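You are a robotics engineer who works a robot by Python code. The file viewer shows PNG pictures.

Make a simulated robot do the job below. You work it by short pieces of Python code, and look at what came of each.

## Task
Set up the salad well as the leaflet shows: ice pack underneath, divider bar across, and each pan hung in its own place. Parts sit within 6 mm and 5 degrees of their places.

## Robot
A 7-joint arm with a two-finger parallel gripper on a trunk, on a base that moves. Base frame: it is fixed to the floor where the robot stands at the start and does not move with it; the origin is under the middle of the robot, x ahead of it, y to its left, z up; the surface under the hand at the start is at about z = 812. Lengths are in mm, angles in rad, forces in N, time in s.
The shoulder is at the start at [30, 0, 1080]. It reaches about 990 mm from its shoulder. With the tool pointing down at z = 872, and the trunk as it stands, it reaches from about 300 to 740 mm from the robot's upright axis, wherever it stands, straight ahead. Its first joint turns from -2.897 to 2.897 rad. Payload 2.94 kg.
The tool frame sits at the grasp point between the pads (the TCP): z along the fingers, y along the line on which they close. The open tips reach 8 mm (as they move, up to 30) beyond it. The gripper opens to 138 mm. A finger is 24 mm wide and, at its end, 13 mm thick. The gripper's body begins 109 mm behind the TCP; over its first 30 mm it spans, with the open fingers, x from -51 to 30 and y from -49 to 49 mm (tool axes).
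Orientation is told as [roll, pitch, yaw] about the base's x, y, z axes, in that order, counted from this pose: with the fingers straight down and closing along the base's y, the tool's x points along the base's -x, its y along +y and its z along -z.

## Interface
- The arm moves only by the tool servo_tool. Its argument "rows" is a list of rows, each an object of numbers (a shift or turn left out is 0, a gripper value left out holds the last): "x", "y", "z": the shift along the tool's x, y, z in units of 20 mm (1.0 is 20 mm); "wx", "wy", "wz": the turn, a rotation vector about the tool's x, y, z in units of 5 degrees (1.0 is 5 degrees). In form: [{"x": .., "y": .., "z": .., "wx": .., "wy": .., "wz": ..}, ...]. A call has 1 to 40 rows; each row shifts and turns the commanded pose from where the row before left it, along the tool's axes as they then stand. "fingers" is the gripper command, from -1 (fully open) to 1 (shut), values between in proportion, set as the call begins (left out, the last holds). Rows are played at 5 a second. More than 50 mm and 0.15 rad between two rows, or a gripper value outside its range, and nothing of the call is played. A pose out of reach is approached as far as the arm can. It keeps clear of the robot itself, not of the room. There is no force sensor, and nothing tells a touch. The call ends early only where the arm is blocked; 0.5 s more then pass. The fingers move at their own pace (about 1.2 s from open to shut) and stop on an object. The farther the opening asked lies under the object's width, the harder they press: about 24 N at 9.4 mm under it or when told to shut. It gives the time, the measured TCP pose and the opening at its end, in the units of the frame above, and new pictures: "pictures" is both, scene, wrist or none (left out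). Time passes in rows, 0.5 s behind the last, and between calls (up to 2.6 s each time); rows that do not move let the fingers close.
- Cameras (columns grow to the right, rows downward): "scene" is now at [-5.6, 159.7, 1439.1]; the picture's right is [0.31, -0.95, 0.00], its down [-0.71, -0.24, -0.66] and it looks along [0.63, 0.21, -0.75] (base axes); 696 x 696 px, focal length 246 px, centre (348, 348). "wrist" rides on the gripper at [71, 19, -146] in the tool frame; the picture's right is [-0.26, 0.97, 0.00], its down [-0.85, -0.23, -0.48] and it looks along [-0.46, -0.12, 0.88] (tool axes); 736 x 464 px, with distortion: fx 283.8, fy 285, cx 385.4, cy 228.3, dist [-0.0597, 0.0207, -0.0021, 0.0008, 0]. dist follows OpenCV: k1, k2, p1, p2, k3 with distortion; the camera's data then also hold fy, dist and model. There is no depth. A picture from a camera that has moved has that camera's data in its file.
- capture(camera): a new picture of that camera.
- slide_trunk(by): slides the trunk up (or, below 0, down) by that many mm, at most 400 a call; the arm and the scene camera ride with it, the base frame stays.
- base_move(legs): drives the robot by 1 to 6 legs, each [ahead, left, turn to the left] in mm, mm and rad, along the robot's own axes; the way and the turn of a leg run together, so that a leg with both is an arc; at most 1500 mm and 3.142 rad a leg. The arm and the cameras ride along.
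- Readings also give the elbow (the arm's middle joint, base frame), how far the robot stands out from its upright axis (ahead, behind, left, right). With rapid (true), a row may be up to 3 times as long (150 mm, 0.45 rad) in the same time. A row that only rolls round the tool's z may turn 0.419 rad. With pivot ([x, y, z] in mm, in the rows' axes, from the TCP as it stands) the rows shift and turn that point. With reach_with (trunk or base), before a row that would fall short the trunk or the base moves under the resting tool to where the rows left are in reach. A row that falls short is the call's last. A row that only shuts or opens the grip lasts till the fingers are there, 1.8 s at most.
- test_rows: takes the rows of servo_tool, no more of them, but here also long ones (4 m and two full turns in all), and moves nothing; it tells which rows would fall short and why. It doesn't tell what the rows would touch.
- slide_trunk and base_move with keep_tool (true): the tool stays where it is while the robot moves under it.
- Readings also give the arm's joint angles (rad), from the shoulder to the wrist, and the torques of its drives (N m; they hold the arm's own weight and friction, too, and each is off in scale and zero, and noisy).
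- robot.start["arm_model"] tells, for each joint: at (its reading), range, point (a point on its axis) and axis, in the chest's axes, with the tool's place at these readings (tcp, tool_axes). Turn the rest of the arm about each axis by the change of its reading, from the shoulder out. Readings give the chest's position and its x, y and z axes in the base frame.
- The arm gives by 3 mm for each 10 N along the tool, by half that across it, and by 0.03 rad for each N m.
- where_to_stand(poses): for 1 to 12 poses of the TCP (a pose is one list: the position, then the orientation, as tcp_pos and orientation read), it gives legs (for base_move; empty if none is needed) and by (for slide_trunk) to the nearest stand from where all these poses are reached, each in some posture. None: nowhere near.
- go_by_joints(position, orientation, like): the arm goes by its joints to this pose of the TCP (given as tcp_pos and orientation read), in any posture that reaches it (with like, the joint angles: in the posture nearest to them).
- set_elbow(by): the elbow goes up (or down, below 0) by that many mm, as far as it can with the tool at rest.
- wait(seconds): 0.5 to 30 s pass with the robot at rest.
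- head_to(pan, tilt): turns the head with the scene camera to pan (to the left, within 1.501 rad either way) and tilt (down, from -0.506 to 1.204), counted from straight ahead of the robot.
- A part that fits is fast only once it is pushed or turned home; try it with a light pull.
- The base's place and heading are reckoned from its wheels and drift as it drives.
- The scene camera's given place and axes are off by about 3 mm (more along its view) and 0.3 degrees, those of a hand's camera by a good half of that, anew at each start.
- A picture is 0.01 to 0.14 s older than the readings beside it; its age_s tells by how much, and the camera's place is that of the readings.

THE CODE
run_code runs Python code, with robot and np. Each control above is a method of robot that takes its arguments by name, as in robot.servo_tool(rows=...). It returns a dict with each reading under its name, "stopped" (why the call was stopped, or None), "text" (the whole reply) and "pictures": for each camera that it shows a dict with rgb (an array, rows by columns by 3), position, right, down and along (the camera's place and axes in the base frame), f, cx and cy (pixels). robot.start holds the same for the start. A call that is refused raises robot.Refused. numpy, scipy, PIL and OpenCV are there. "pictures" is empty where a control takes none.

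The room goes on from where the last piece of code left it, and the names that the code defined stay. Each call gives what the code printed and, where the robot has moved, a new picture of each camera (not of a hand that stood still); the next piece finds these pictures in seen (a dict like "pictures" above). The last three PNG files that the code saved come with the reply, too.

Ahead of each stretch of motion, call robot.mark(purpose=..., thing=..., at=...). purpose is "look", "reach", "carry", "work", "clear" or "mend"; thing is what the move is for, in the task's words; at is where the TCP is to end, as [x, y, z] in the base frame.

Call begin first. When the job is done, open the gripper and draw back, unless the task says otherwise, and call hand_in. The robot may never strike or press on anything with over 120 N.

Request:
begin()

```text
The code runs in /workdir/runs/start0.
time_s: 0.0
tcp_pos: [361.7, 236.6, 1197.6]
orientation: [0.0, 0.002, 0.0]
finger_gap: 137.9
joint angles: [-0.574, 0.065, 0.051, 1.511, -0.003, 1.566, 0.623]
joint torques: [-0.18, -10.42, 0.07, -8.44, -0.04, 0.13, 0.05]
elbow: [77.6, 34.1, 1437.2]
trunk travel left (down, up): [-300.0, 154.0]
robot x, y, heading: [0.8, 1.8, 0.0]
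stands out: [413.0, 283.0, 330.0, 283.0]
chest position: [-0.5, 0.2, 1079.9]
chest axes: [[1.0, 0.0, 0.0], [0.0, 1.0, 0.0], [0.0, 0.0, 1.0]]
head pan, tilt: [0.319, 0.845]
at 0 s; pictures: scene, wrist
```

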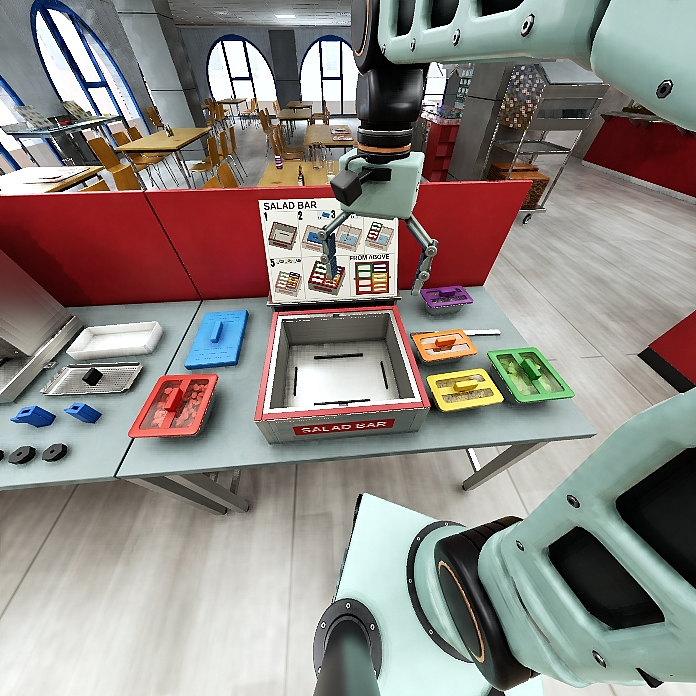

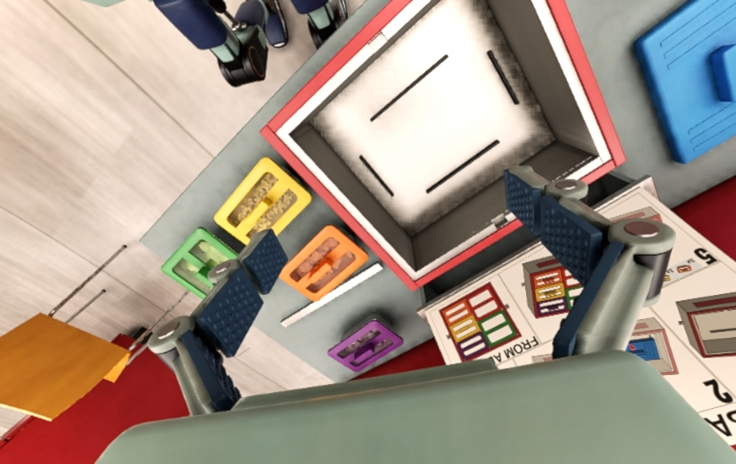

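```python
from PIL import Image
import cv2, os
print(os.getcwd())
S=robot.start
print({k:v for k,v in S.items() if k not in('pictures',)})
for c,p in S['pictures'].items():
    print(c,{k:v for k,v in p.items() if k!='rgb'})
def crop(p,box,scale,name):
    im=Image.fromarray(p['rgb'] if isinstance(p,dict) else p).crop(box)
    im=im.resize((int(im.width*scale),int(im.height*scale)),Image.LANCZOS); im.save(name); return im
sc=S['pictures']['scene']; wr=S['pictures']['wrist']
crop(sc,(250,190,410,310),7,'a.png')
crop(sc,(390,270,600,430),5,'b.png')
crop(wr,(410,180,736,464),3.5,'c.png')
```

```text
/workdir/runs/start0
{'stopped': None, 'text': 'time_s: 0.0\ntcp_pos: [361.7, 236.6, 1197.6]\norientation: [0.0, 0.002, 0.0]\nfinger_gap: 137.9\njoint angles: [-0.574, 0.065, 0.051, 1.511, -0.003, 1.566, 0.623]\njoint torques: [-0.18, -10.42, 0.07, -8.44, -0.04, 0.13, 0.05]\nelbow: [77.6, 34.1, 1437.2]\ntrunk travel left (down, up): [-300.0, 154.0]\nrobot x, y, heading: [0.8, 1.8, 0.0]\nstands out: [413.0, 283.0, 330.0, 283.0]\nchest position: [-0.5, 0.2, 1079.9]\nchest axes: [[1.0, 0.0, 0.0], [0.0, 1.0, 0.0], [0.0, 0.0, 1.0]]\nhead pan, tilt: [0.319, 0.845]', 'time_s': 0.0, 'tcp_pos': [361.7, 236.6, 1197.6], 'orientation': [0.0, 0.002, 0.0], 'finger_gap': 137.9, 'joint angles': [-0.574, 0.065, 0.051, 1.511, -0.003, 1.566, 0.623], 'joint torques': [-0.18, -10.42, 0.07, -8.44, -0.04, 0.13, 0.05], 'elbow': [77.6, 34.1, 1437.2], 'trunk travel left (down, up)': [-300.0, 154.0], 'robot x, y, heading': [0.8, 1.8, 0.0], 'stands out': [413.0, 283.0, 330.0, 283.0], 'chest position': [-0.5, 0.2, 1079.9], 'chest axes': [[1.0, 0.0, 0.0], [0.0, 1.0, 0.0], [0.0, 0.0, 1.0]], 'head pan, tilt': [0.319, 0.845], 'arm_model': {'at': [-0.57386, 0.06493, 0.04992, 1.51093, -0.00332, 1.56573, 0.62378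], 'range': [[-2.86234, 2.86234], [-1.46608, 2.05949], [-2.56563, 2.56563], [0.03491, 2.56563], [-2.86234, 2.86234], [-2.00713, 2.00713], [-3.00197, 3.00197]], 'point': [[30.0, 0.0, -140.0], [30.0, 0.0, 0.0], [35.9, 3.8, 107.8], [77.3, 32.6, 357.0], [168.5, 98.1, 390.7], [361.6, 237.1, 389.5], [361.6, 237.1, 319.5]], 'axis': [[0.0, 0.0, -1.0], [-0.5429, 0.8398, 0.0], [0.0546, 0.0353, 0.9979], [-0.5841, 0.8117, 0.0032], [0.8117, 0.5841, -0.005], [-0.5841, 0.8117, 0.0], [0.0001, 0.0, -1.0]], 'slides': [False, False, False, False, False, False, False], 'tcp': [361.7, 237.1, 117.5], 'tool_axes': [[-1.0, 0.0, -0.0001], [0.0, 1.0, 0.0], [0.0001, 0.0, -1.0]]}}
scene {'position': array([  -5.6,  159.7, 1439.1]), 'right': array([ 0.3144, -0.9493,  0.    ]), 'down': array([-0.7098, -0.2351, -0.664 ]), 'along': array([ 0.6304,  0.2087, -0.7477]), 'f': 246.0, 'cx': 348.0, 'cy': 348.0, 'age_s': 0.02}
wrist {'position': array([ 290. ,  257. , 1343.9]), 'right': array([ 2.609e-01,  9.654e-01, -5.000e-04]), 'down': array([ 0.8488, -0.2291,  0.4766]), 'along': array([ 0.4599, -0.1248, -0.8792]), 'f': 283.8, 'cx': 385.4, 'cy': 228.3, 'fy': 285.0, 'dist': array([-0.0597,  0.0207, -0.0021,  0.0008,  0.    ]), 'model': 'radial', 'age_s': 0.016}
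at 0 s; pictures: a.png, b.png, c.png
```

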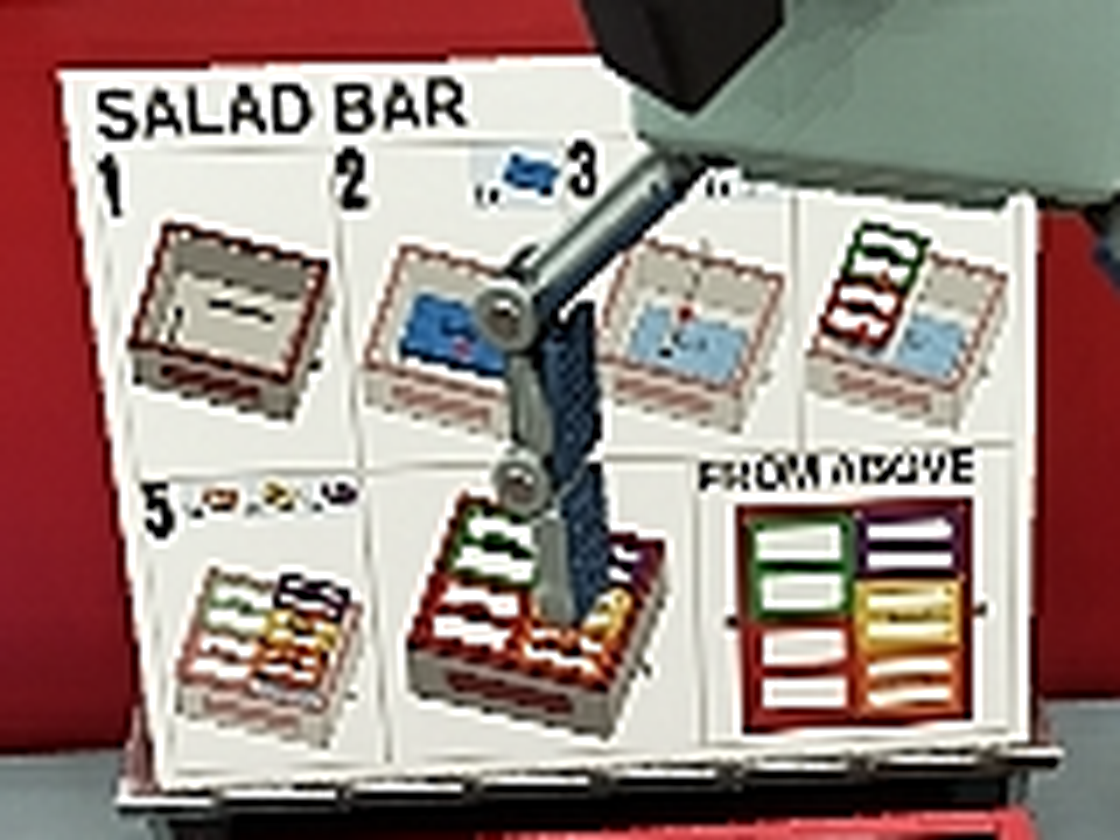

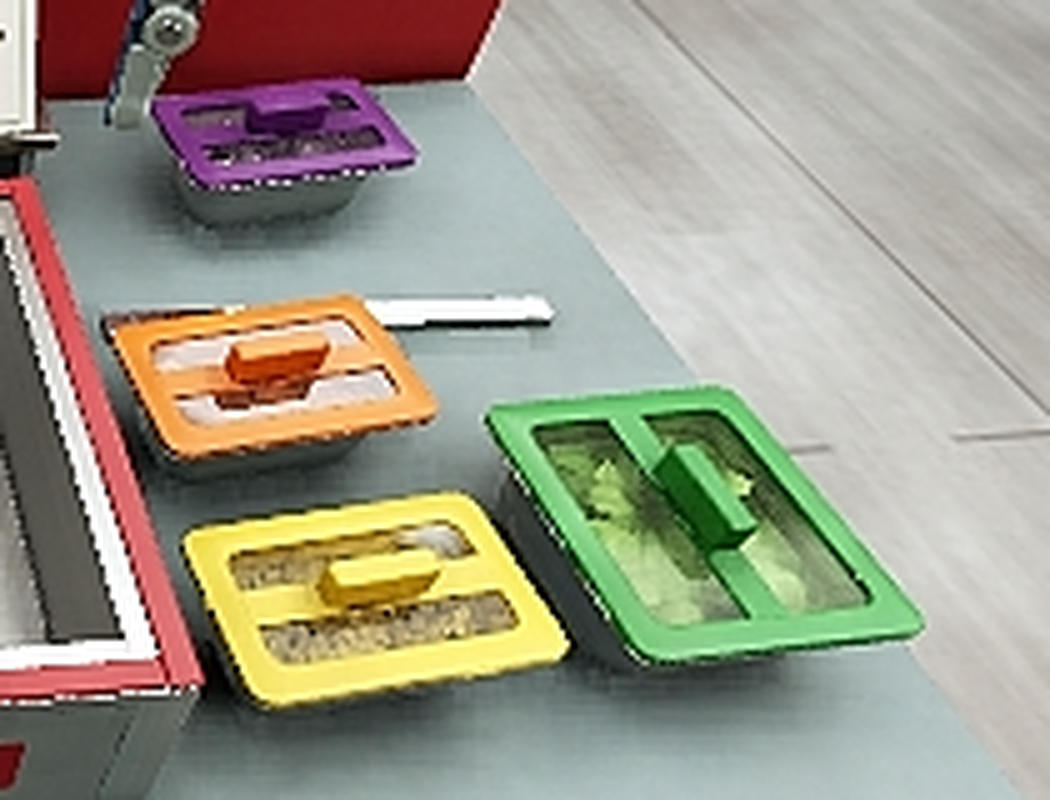

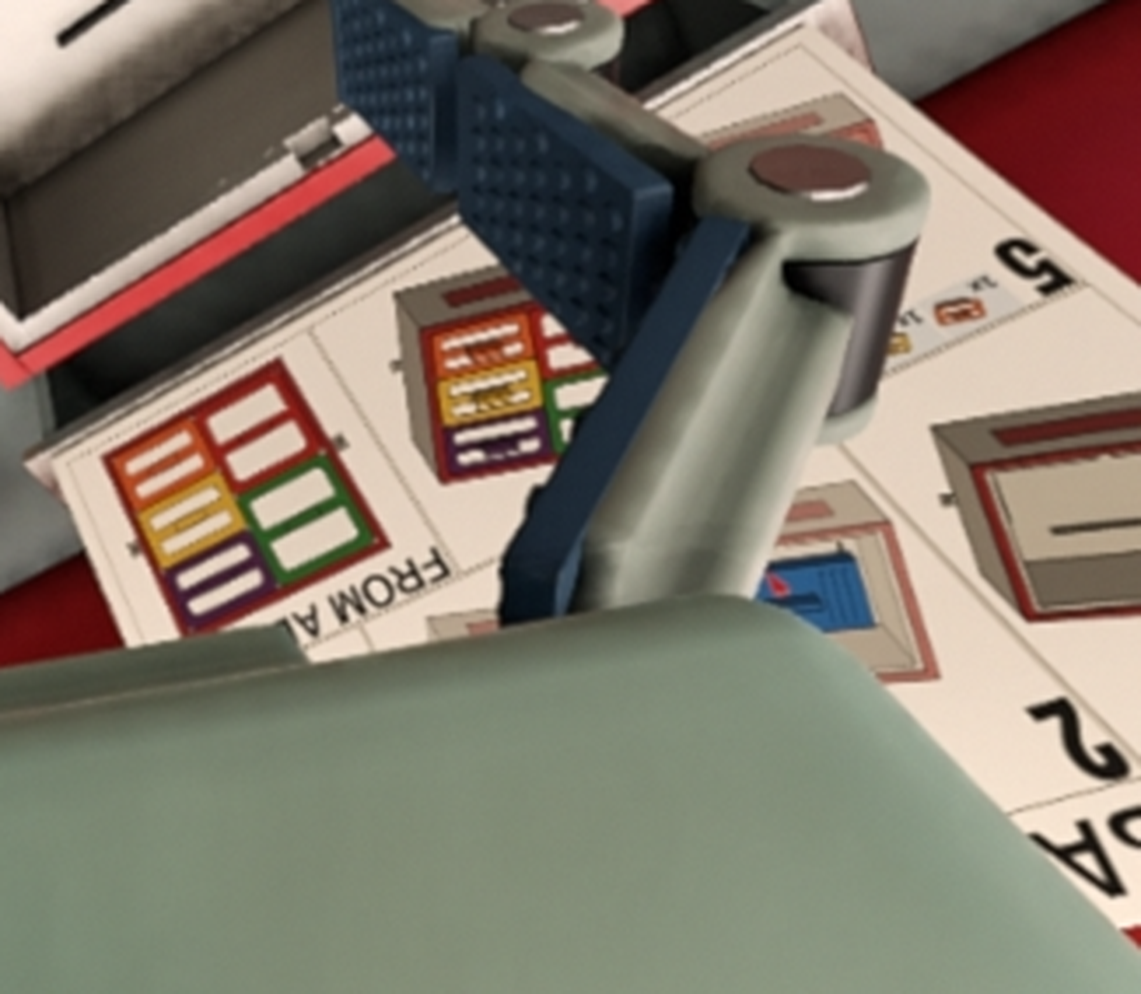

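```python
crop(sc,(240,290,450,460),5,'a.png')
crop(sc,(110,295,270,455),6,'b.png')
crop(wr,(240,0,640,310),3,'c.png')
```

```text
at 0 s; pictures: a.png, b.png, c.png
```

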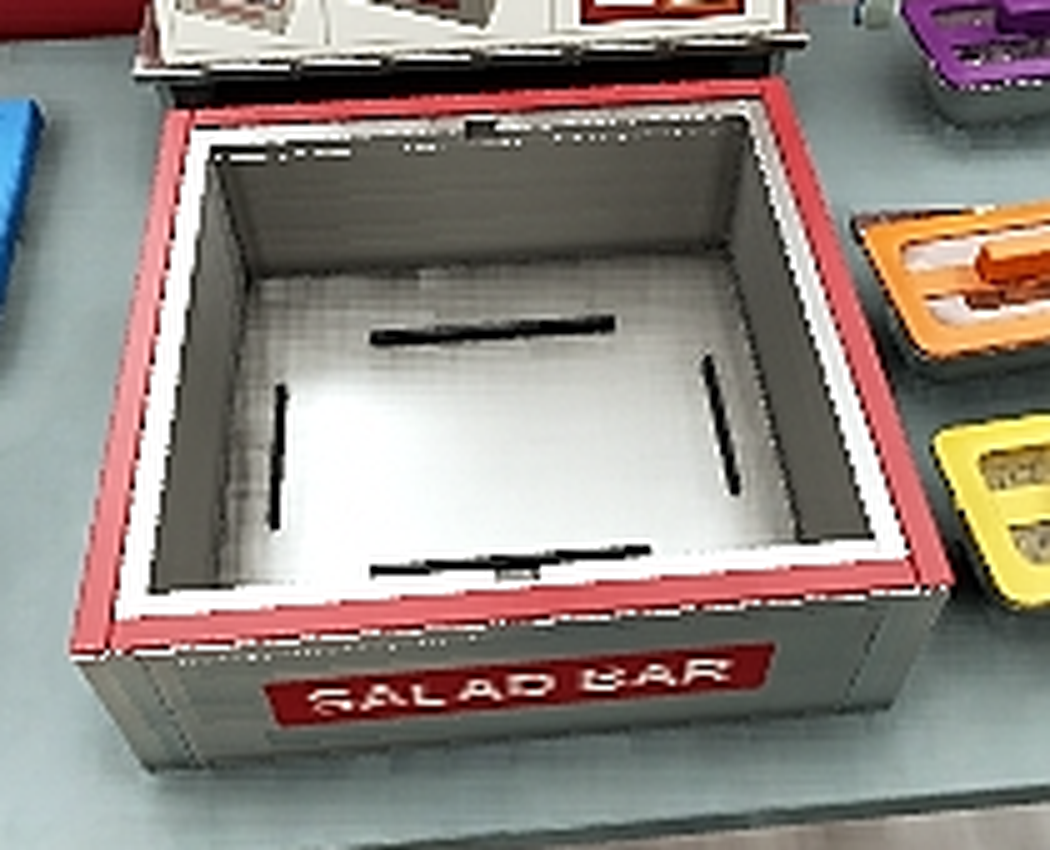

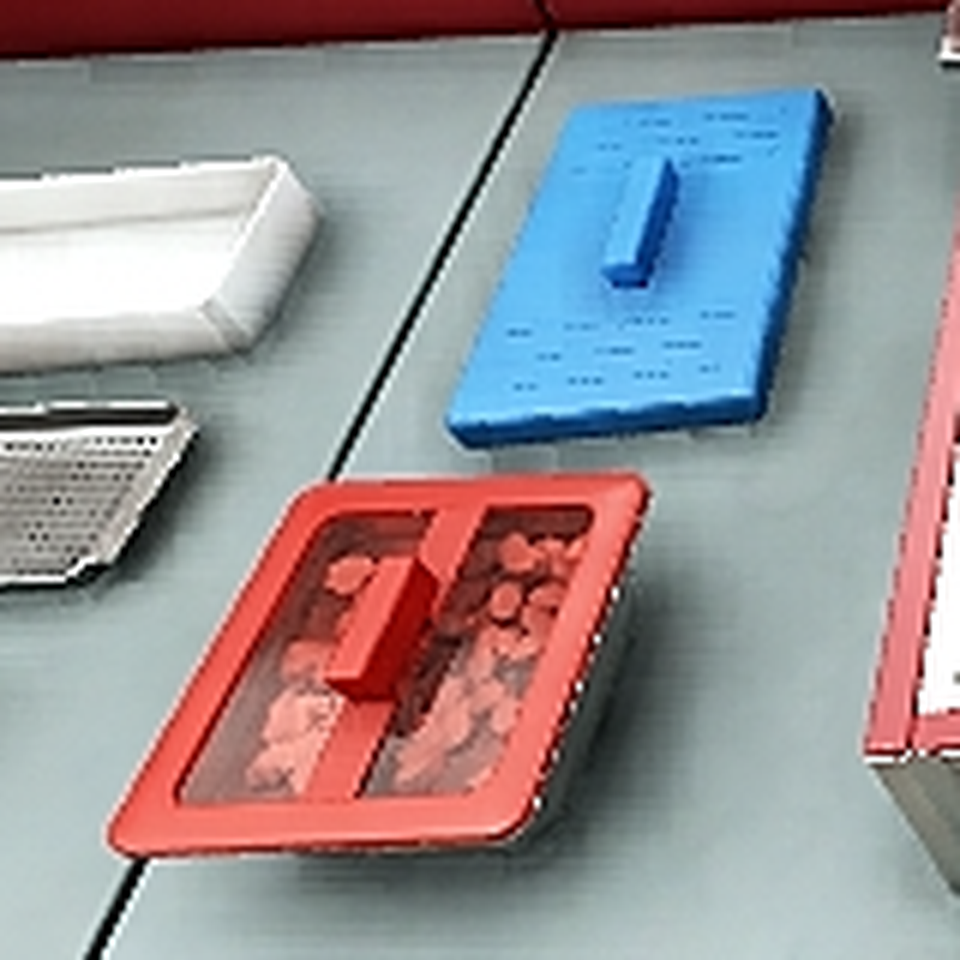

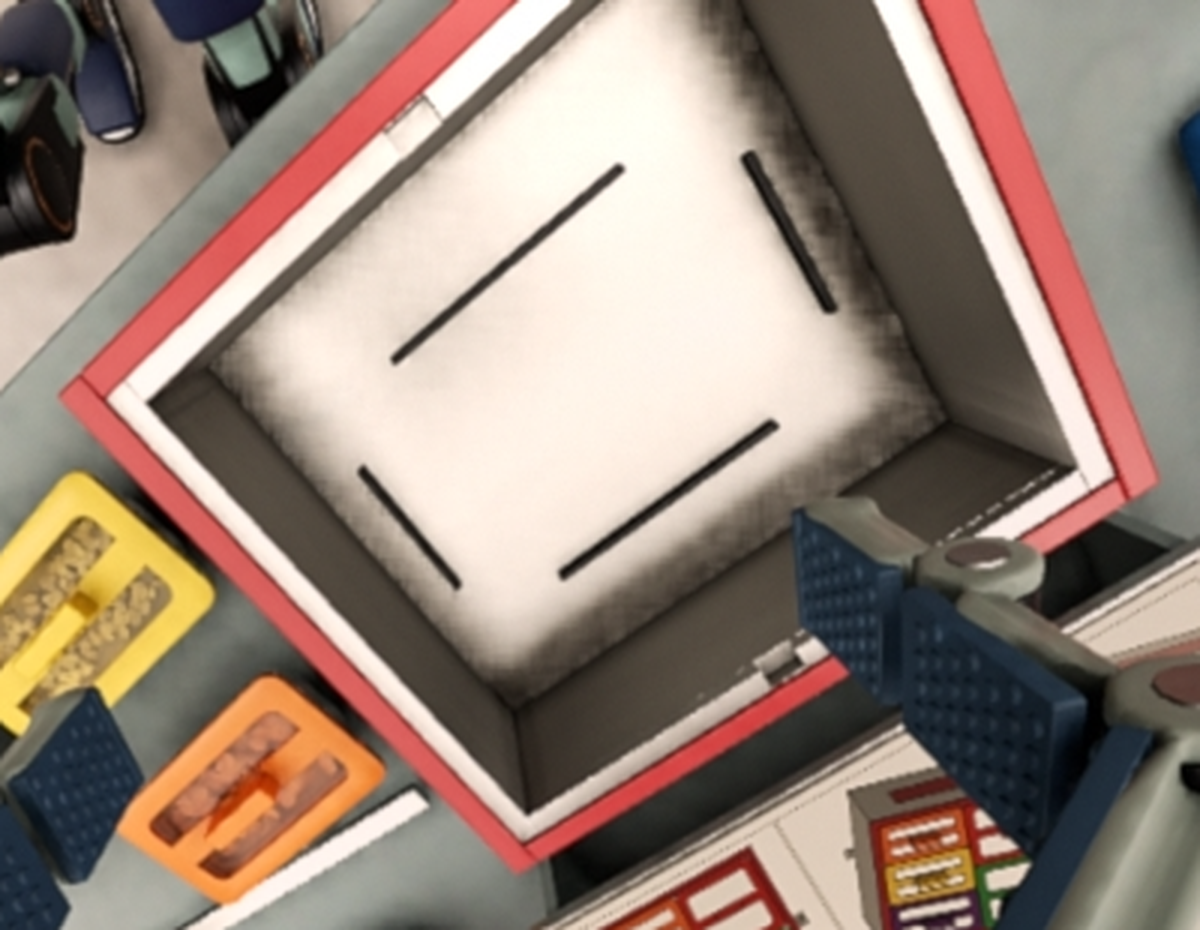

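```python
def Kd(p):
    K=np.array([[p['f'],0,p['cx']],[0,p.get('fy',p['f']),p['cy']],[0,0,1.]])
    d=np.array(p.get('dist',np.zeros(5)),float)
    return K,d
def Rm(p): return np.array([p['right'],p['down'],p['along']],float)
def ray(p,uv):
    K,d=Kd(p)
    n=cv2.undistortPointsIter(np.array(uv,float).reshape(1,1,2),K,d,None,None,(cv2.TERM_CRITERIA_COUNT|cv2.TERM_CRITERIA_EPS,50,1e-9)).ravel()
    v=Rm(p).T@np.array([n[0],n[1],1.]); return np.array(p['position'],float),v/np.linalg.norm(v)
def proj(p,P):
    P=np.array(P,float); sh=P.shape
    Q=(P.reshape(-1,3)-p['position'])@Rm(p).T
    K,d=Kd(p)
    x=Q[:,0]/Q[:,2]; y=Q[:,1]/Q[:,2]; r2=x*x+y*y
    k=1+d[0]*r2+d[1]*r2**2+d[4]*r2**3
    xd=x*k+2*d[2]*x*y+d[3]*(r2+2*x*x); yd=y*k+d[2]*(r2+2*y*y)+2*d[3]*x*y
    o=np.stack([K[0,0]*xd+K[0,2],K[1,1]*yd+K[1,2]],-1)
    o[Q[:,2]<=1]=-1e4
    return o.reshape(sh[:-1]+(2,))
def onz(p,uv,z):
    o,v=ray(p,uv); return o+v*(z-o[2])/v[2]
def tri(*obs):
    A=np.zeros((3,3));b=np.zeros(3)
    for p,uv in obs:
        o,v=ray(p,uv);M=np.eye(3)-np.outer(v,v);A+=M;b+=M@o
    X=np.linalg.solve(A,b)
    return X,[np.round(proj(p,X)-uv,1) for p,uv in obs]
np.set_printoptions(precision=1,suppress=True,linewidth=160)
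def U(box,s,u,v): return np.array([box[0]+u/s-0.5,box[1]+v/s-0.5])
A=lambda u,v:U((240,290),5,u,v); C=lambda u,v:U((240,0),3,u,v)
for n,a,c in [('FR',A(953,585),C(60,395)),('BR',A(779,78),C(519,872)),('BL',A(168,110),C(1158,483)),
 ('rib far L',A(370,339),C(777,424)),('rib far R',A(615,322),C(560,577)),('rib L far',A(282,384),C(832,312)),('rib L near',A(274,530),C(747,153)),
 ('rib R far',A(708,355),C(459,588)),('rib R near',A(737,495),C(361,467)),('rib near L',A(370,571),C(623,166)),('rib near R',A(651,549),C(392,362)),
 ('floor BL',A(250,278),C(946,422)),('floor BR',A(730,250),C(517,708)),('notch far',A(481,127),C(778,663)),('notch near',A(517,575),C(412,125)),
 ('in FR',A(874,539),C(148,403)),('in BR',A(745,115),C(528,812)),('in BL',A(208,146),C(1075,467))]:
    print(n,*tri((sc,a),(wr,c)))
```

```text
FR [309.1  68.7 935.9] [array([-0.1,  0. ]), array([-0.1,  0.1])]
BR [642.9 213.4 935.8] [array([-0.1,  0. ]), array([-0.1,  0.1])]
BL [482.7 566.8 944.3] [array([-0.2, -0.2]), array([-0.8,  0.1])]
rib far L [445.1 428.6 816.5] [array([-0.2, -0.1]), array([-0.4,  0.1])]
rib far R [507.7 280.3 818.3] [array([-0.3,  0. ]), array([-0.5,  0.3])]
rib L far [387.2 461.6 826.4] [array([-0.1, -0. ]), array([-0.3,  0.1])]
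rib L near [297.3 425.6 814.2] [array([-0.5, -0.1]), array([-0.9,  0.4])]
rib R far [496.1 214.8 822.8] [array([-0.2,  0. ]), array([-0.3,  0.2])]
rib R near [406.  175.  812.3] [array([-0.2,  0. ]), array([-0.3,  0.3])]
rib near L [286.6 358.8 822.3] [array([-0.3, -0.1]), array([-0.5,  0.3])]
rib near R [350.  212.7 821.3] [array([-0., -0.]), array([-0.1,  0. ])]
floor BL [470.8 530.7 814.5] [array([-0.4, -0.2]), array([-1. ,  0.2])]
floor BR [606.9 227.2 804.6] [array([-1.4,  0.3]), array([-1.8,  1.4])]
notch far [538.7 380.7 934.5] [array([-0.1, -0. ]), array([-0.3,  0.1])]
notch near [250.7 256.6 938.5] [array([ 0.1, -0. ]), array([ 0.1, -0.1])]
in FR [324.1 105.7 931.9] [array([-0.1,  0. ]), array([-0.2,  0.1])]
in BR [601.1 227.6 934.2] [array([-0.4,  0.1]), array([-0.5,  0.5])]
in BL [467.4 531.7 936.7] [array([-0., -0.]), array([-0.1,  0. ])]
at 0 s; pictures: none, as the robot has not moved
```

```python
from PIL import ImageDraw
TH=0.409; O=np.array([395.,318.,0])
def Rz(a): return np.array([[np.cos(a),-np.sin(a),0],[np.sin(a),np.cos(a),0],[0,0,1.]])
def W2B(w): return np.array(w,float)@Rz(TH).T+O
def B2W(b): return (np.array(b,float)-O)@Rz(TH)
def ortho(p,z,xr,yr,s=2,grid=50,name=None):
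    # picture: up = +x (away), left = +y
    xs=xr[1]-(np.arange(int((xr[1]-xr[0])*s))+.5)/s; ys=yr[1]-(np.arange(int((yr[1]-yr[0])*s))+.5)/s
    X,Y=np.meshgrid(xs,ys,indexing='ij')
    P=W2B(np.stack([X,Y,np.full_like(X,z)],-1))
    uv=proj(p,P).astype(np.float32)
    im=cv2.remap(p['rgb'],uv[...,0],uv[...,1],cv2.INTER_CUBIC)
    raw=im.copy()
    I=Image.fromarray(im); D=ImageDraw.Draw(I,'RGBA')
    if grid:
        for x in range(int(np.ceil(xr[0]/grid))*grid,int(xr[1])+1,grid):
            r=(xr[1]-x)*s-.5; D.line([(0,r),(I.width,r)],fill=(0,255,255,70)); D.text((2,r),str(x),fill=(255,255,0,255))
        for y in range(int(np.ceil(yr[0]/grid))*grid,int(yr[1])+1,grid):
            c=(yr[1]-y)*s-.5; D.line([(c,0),(c,I.height)],fill=(0,255,255,70)); D.text((c+2,2),str(y),fill=(255,255,0,255))
    if name: I.save(name)
    return I
ortho(sc,937,(-220,220),(-240,240),2,name='a.png')
ortho(wr,937,(-220,220),(-240,240),2,name='b.png')
ortho(sc,877,(-260,380),(-640,640),1.2,name='c.png')
```

```text
at 0 s; pictures: a.png, b.png, c.png
```

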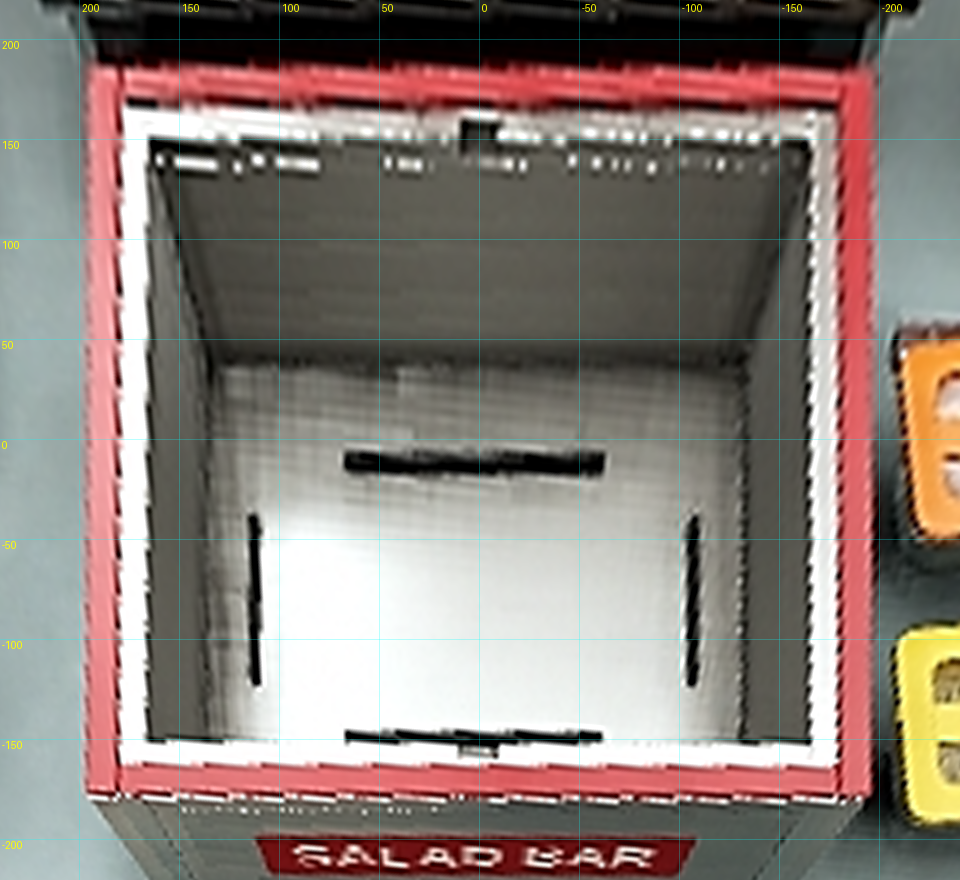

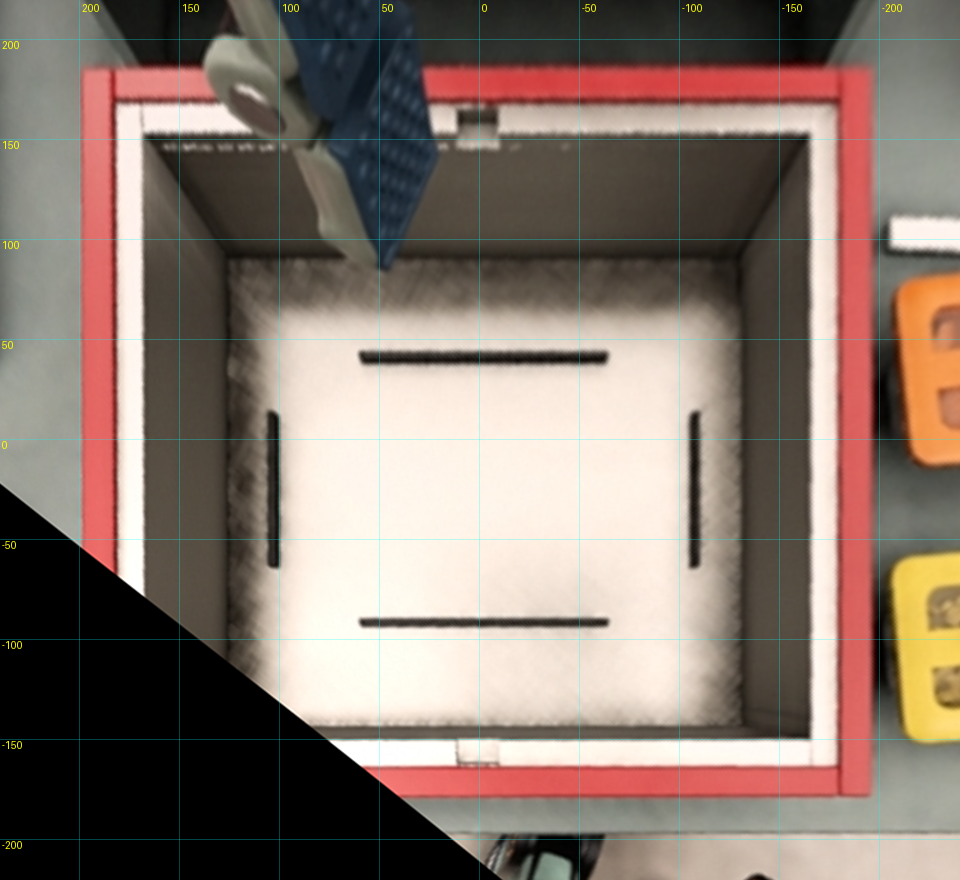

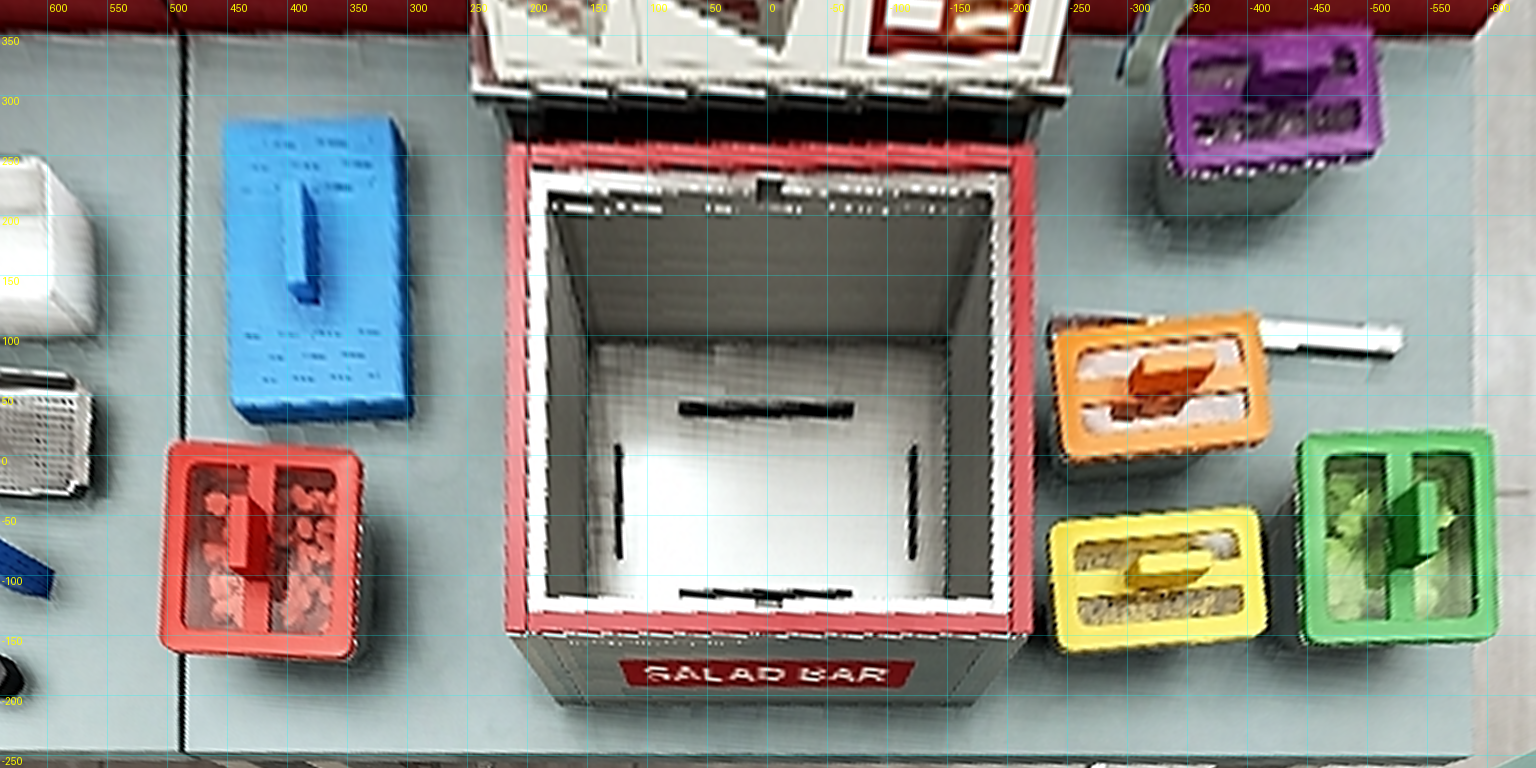

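```python
crop(wr,(150,140,420,390),4.5,'a.png')
crop(wr,(616,0,736,180),5,'b.png')
ortho(wr,877,(-260,400),(-660,-180),2,name='c.png')
```

```text
at 0 s; pictures: a.png, b.png, c.png
```

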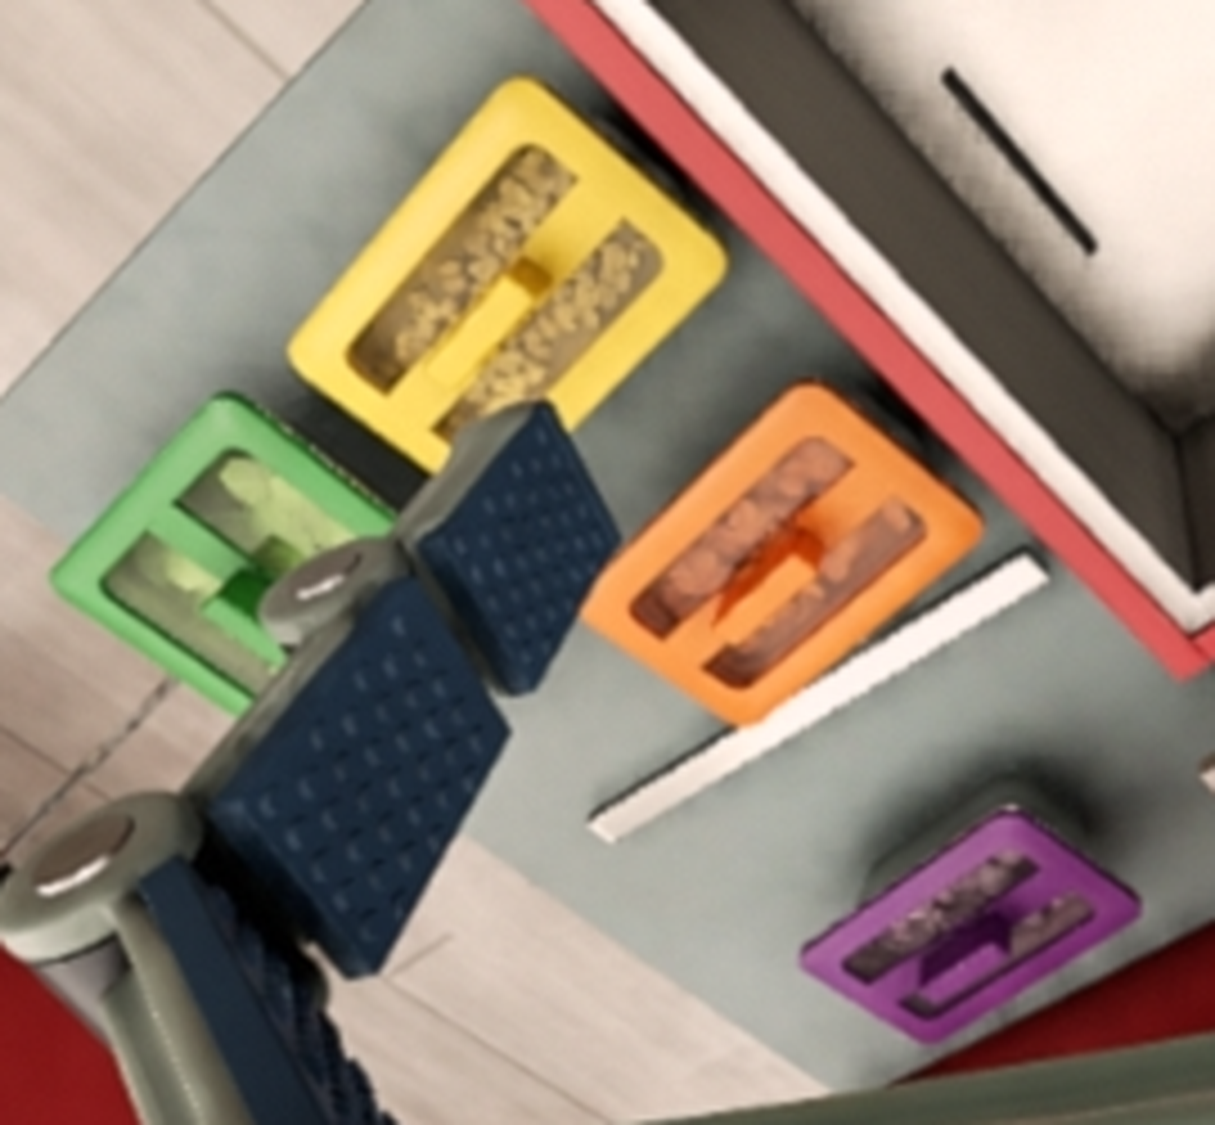

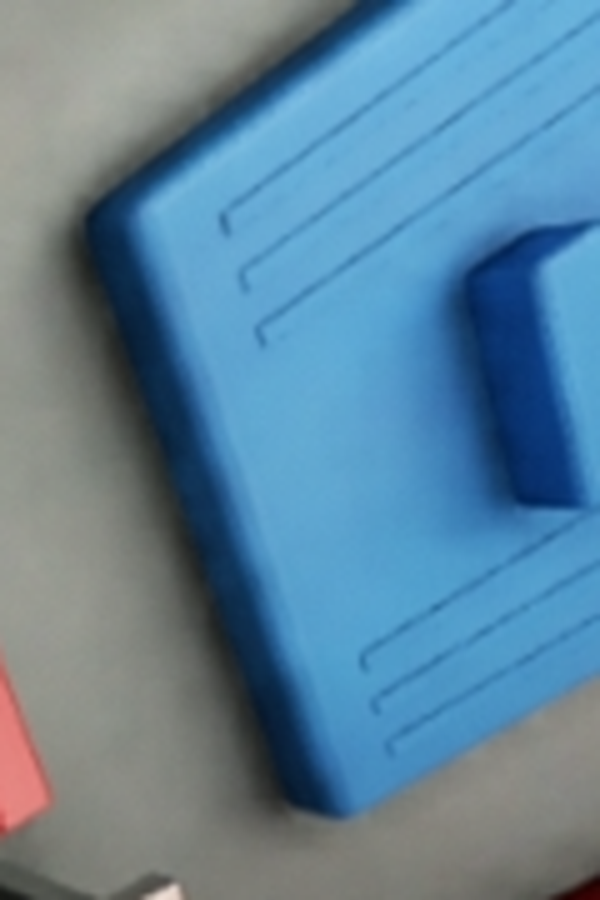

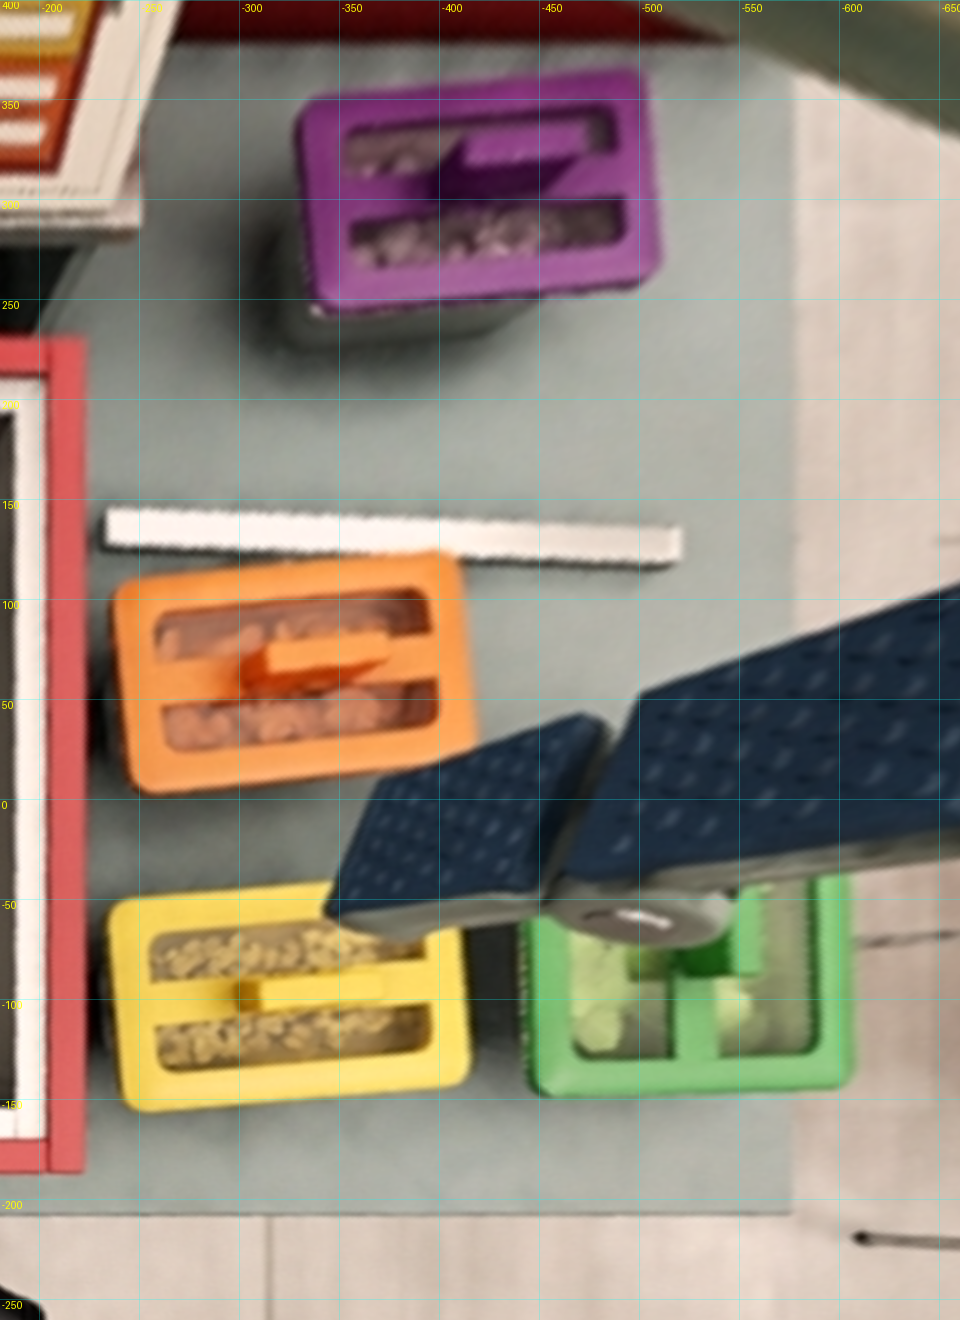

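```python
Bs=lambda u,v:U((110,295),6,u,v); Bw=lambda u,v:U((616,0),5,u,v)
Rs=lambda u,v:U((390,270),5,u,v); Rw=lambda u,v:U((150,140),4.5,u,v)
for n,a,c in [('ice top FR',Bs(755,398),Bw(138,205)),('ice bot FR',Bs(765,417),Bw(86,225)),('ice top BR',Bs(818,90),Bw(352,818)),('ice bot BR',Bs(833,110),Bw(288,802)),
 ('ice h top nearR',Bs(637,263),Bw(538,262)),('ice h top farR',Bs(668,156),Bw(585,505)),('ice h bot nearR',Bs(645,287),Bw(468,272)),
 ('bar R far',Rs(545,296),Rw(608,842)),('bar R near',Rs(553,320),Rw(587,822)),
 ('yel h near L',Rs(333,584),Rw(510,276)),('yel h base near L',Rs(322,608),Rw(524,257)),('yel win',Rs(240,588),Rw(625,218)),('yel win2',Rs(258,628),Rw(577,178)),
 ('or win',Rs(172,402),Rw(853,462)),('green win',Rs(750,620),Rw(177,502)),('green h',Rs(757,527),Rw(190,620))]:
    X,r=tri((sc,a),(wr,c)); print(n,B2W(X),r)
ortho(sc,838,(-20,380),(250,550),3,name='a.png')
ortho(wr,838,(-20,380),(250,550),3,name='b.png')
ortho(sc,812,(-320,450),(-700,700),1,name='c.png')
```

```text
ice top FR [ 86.2 327.7 832.6] [array([-0.9, -0.5]), array([-2.7,  0.7])]
ice bot FR [ 91.9 330.7 808.2] [array([-0.5, -0.3]), array([-1.5,  0.4])]
ice top BR [339.4 340.2 833. ] [array([-0.5, -0.4]), array([-1.7, -0. ])]
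ice bot BR [325.1 329.  825.9] [array([-0.1, -0.1]), array([-0.3, -0. ])]
ice h top nearR [164.4 396.9 860.3] [array([-0.6, -0.5]), array([-2.7,  0.5])]
ice h top farR [249.7 400.2 860.8] [array([-0.2, -0.2]), array([-1.2,  0.1])]
ice h bot nearR [169.1 402.6 835.6] [array([-0.4, -0.3]), array([-1.5,  0.3])]
bar R far [ 172.3 -596.1  808.3] [array([-0.1,  0.1]), array([-0.1,  0.2])]
bar R near [ 156.2 -599.1  800.7] [array([ 0.3, -0.2]), array([ 0.2, -0.4])]
yel h near L [-104.5 -299.8  891.6] [array([ 0.3, -0.1]), array([ 0.3, -0.4])]
yel h base near L [-105.6 -301.4  870.2] [array([ 0.6, -0.3]), array([ 0.6, -0.7])]
yel win [ -90.8 -258.9  871.2] [array([-0.2,  0.1]), array([-0.2,  0.2])]
yel win2 [-113.8 -262.4  868. ] [array([ 0., -0.]), array([ 0., -0.])]
or win [  49.3 -266.3  864.6] [array([ 0.3, -0.1]), array([ 0.3, -0.4])]
green win [-128.8 -531.9  861.1] [array([ 0., -0.]), array([-0., -0.])]
green h [ -89.1 -544.4  893.7] [array([ 1.1, -0.8]), array([ 1. , -1.5])]
at 0 s; pictures: a.png, b.png, c.png
```

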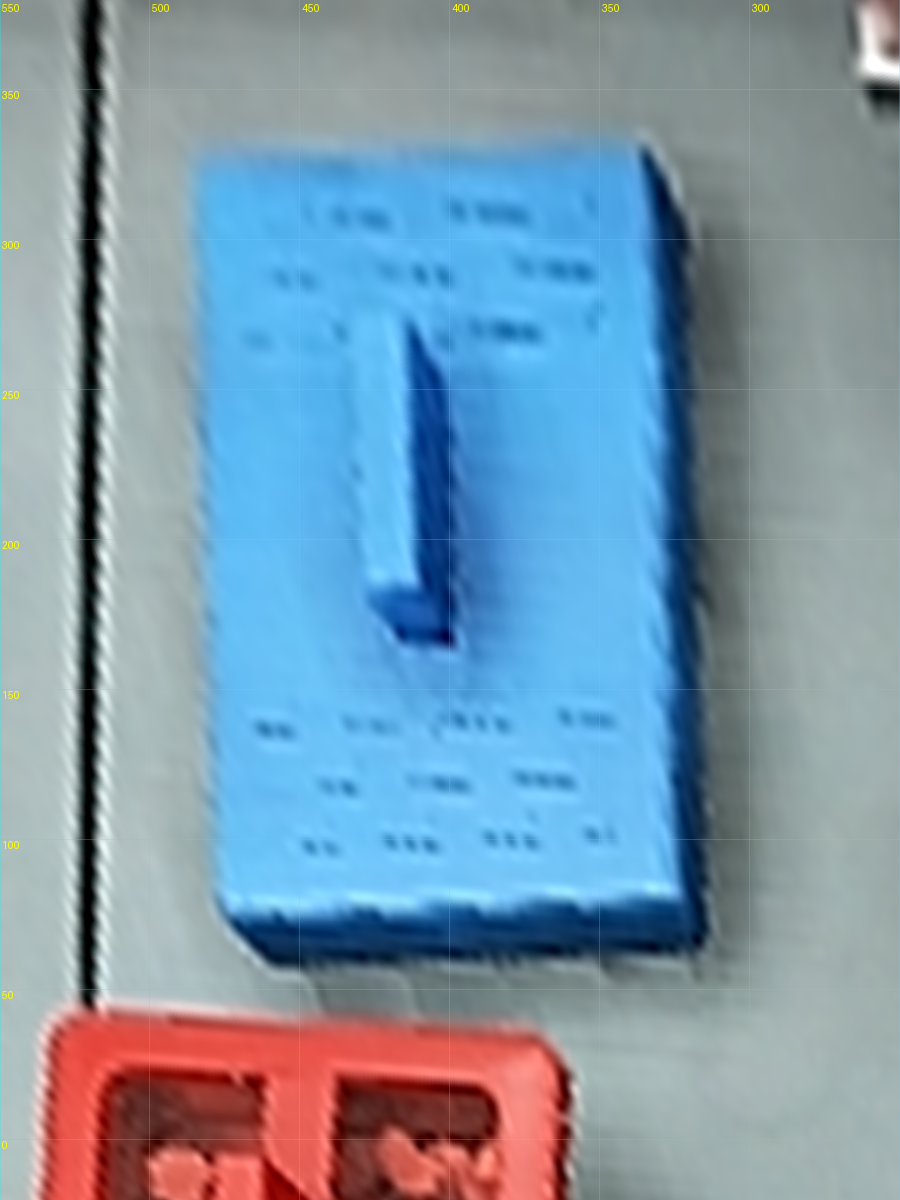

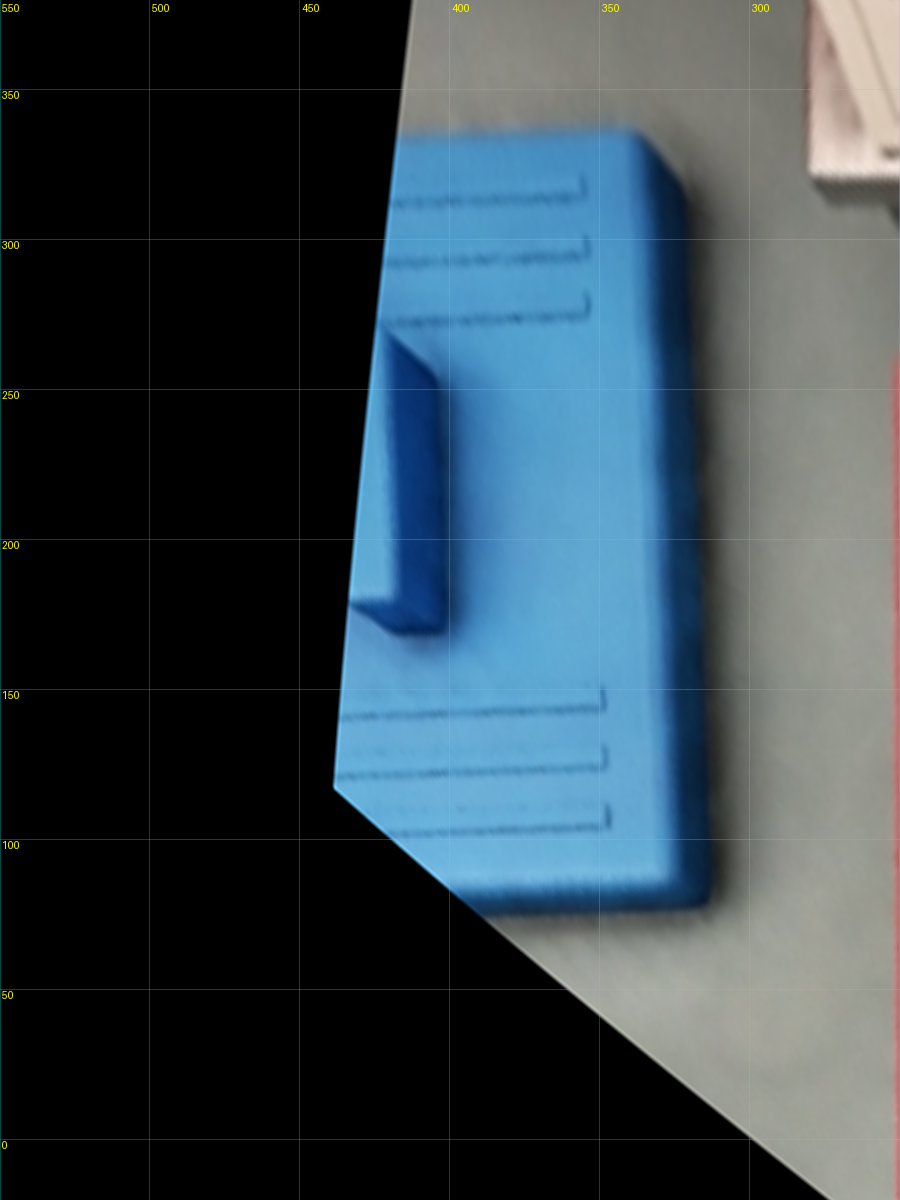

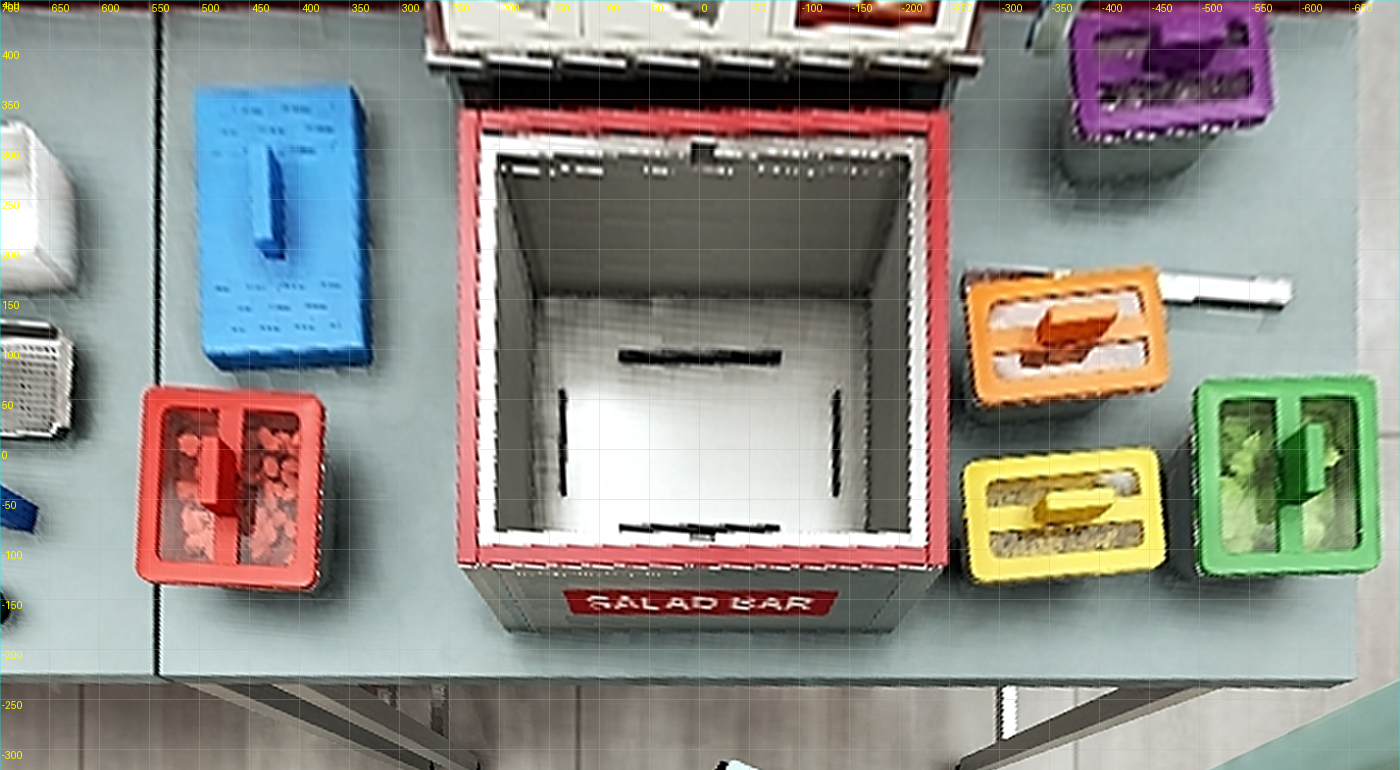

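```python
crop(sc,(100,420,620,696),2.5,'a.png')
crop(wr,(120,0,400,120),4,'b.png')
print('legs',B2W(onz(sc,(243,511),0)),B2W(onz(sc,(466,489),0)),B2W(onz(sc,(222,512),0)))
print('robot',B2W([0.8,1.8,0]))
def pose(w,yaw): 
    return list(map(float,W2B(w)))+[0.,0.,float(TH+yaw)]
r=robot.where_to_stand(poses=[pose([209,408,852],0.035),pose([209,408,1010],0.035),pose([0,0,1010],np.pi/2),pose([0,0,855],np.pi/2)])
print(r)
allp=[pose([165,-435,820],np.pi/2),pose([0,0,930],0),pose([-80,425,890],0),pose([-70,-525,890],0),pose([-105,-325,890],np.pi/2),pose([305,-420,890],np.pi/2),pose([305,-420,1040],np.pi/2),pose([-108,-88,950],np.pi/2),pose([-108,-88,1040],np.pi/2),pose([-81,88,950],np.pi/2)]
print(robot.where_to_stand(poses=allp))
```

```text
legs [-181.   510.9    0. ] [-185.9 -622.2    0. ] [-176.   612.9    0. ]
robot [-487.4 -133.3    0. ]
{'stopped': None, 'text': 'legs: [[0.0, 300.0, 0.0], [0.0, 0.0, 0.262]]\nby: 0.0', 'legs': [[0.0, 300.0, 0.0], [0.0, 0.0, 0.262]], 'by': 0.0, 'pictures': {}}
{'stopped': None, 'text': 'legs: None\nby: None', 'legs': None, 'by': None, 'pictures': {}}
at 0 s; pictures: scene, wrist, a.png, b.png
```

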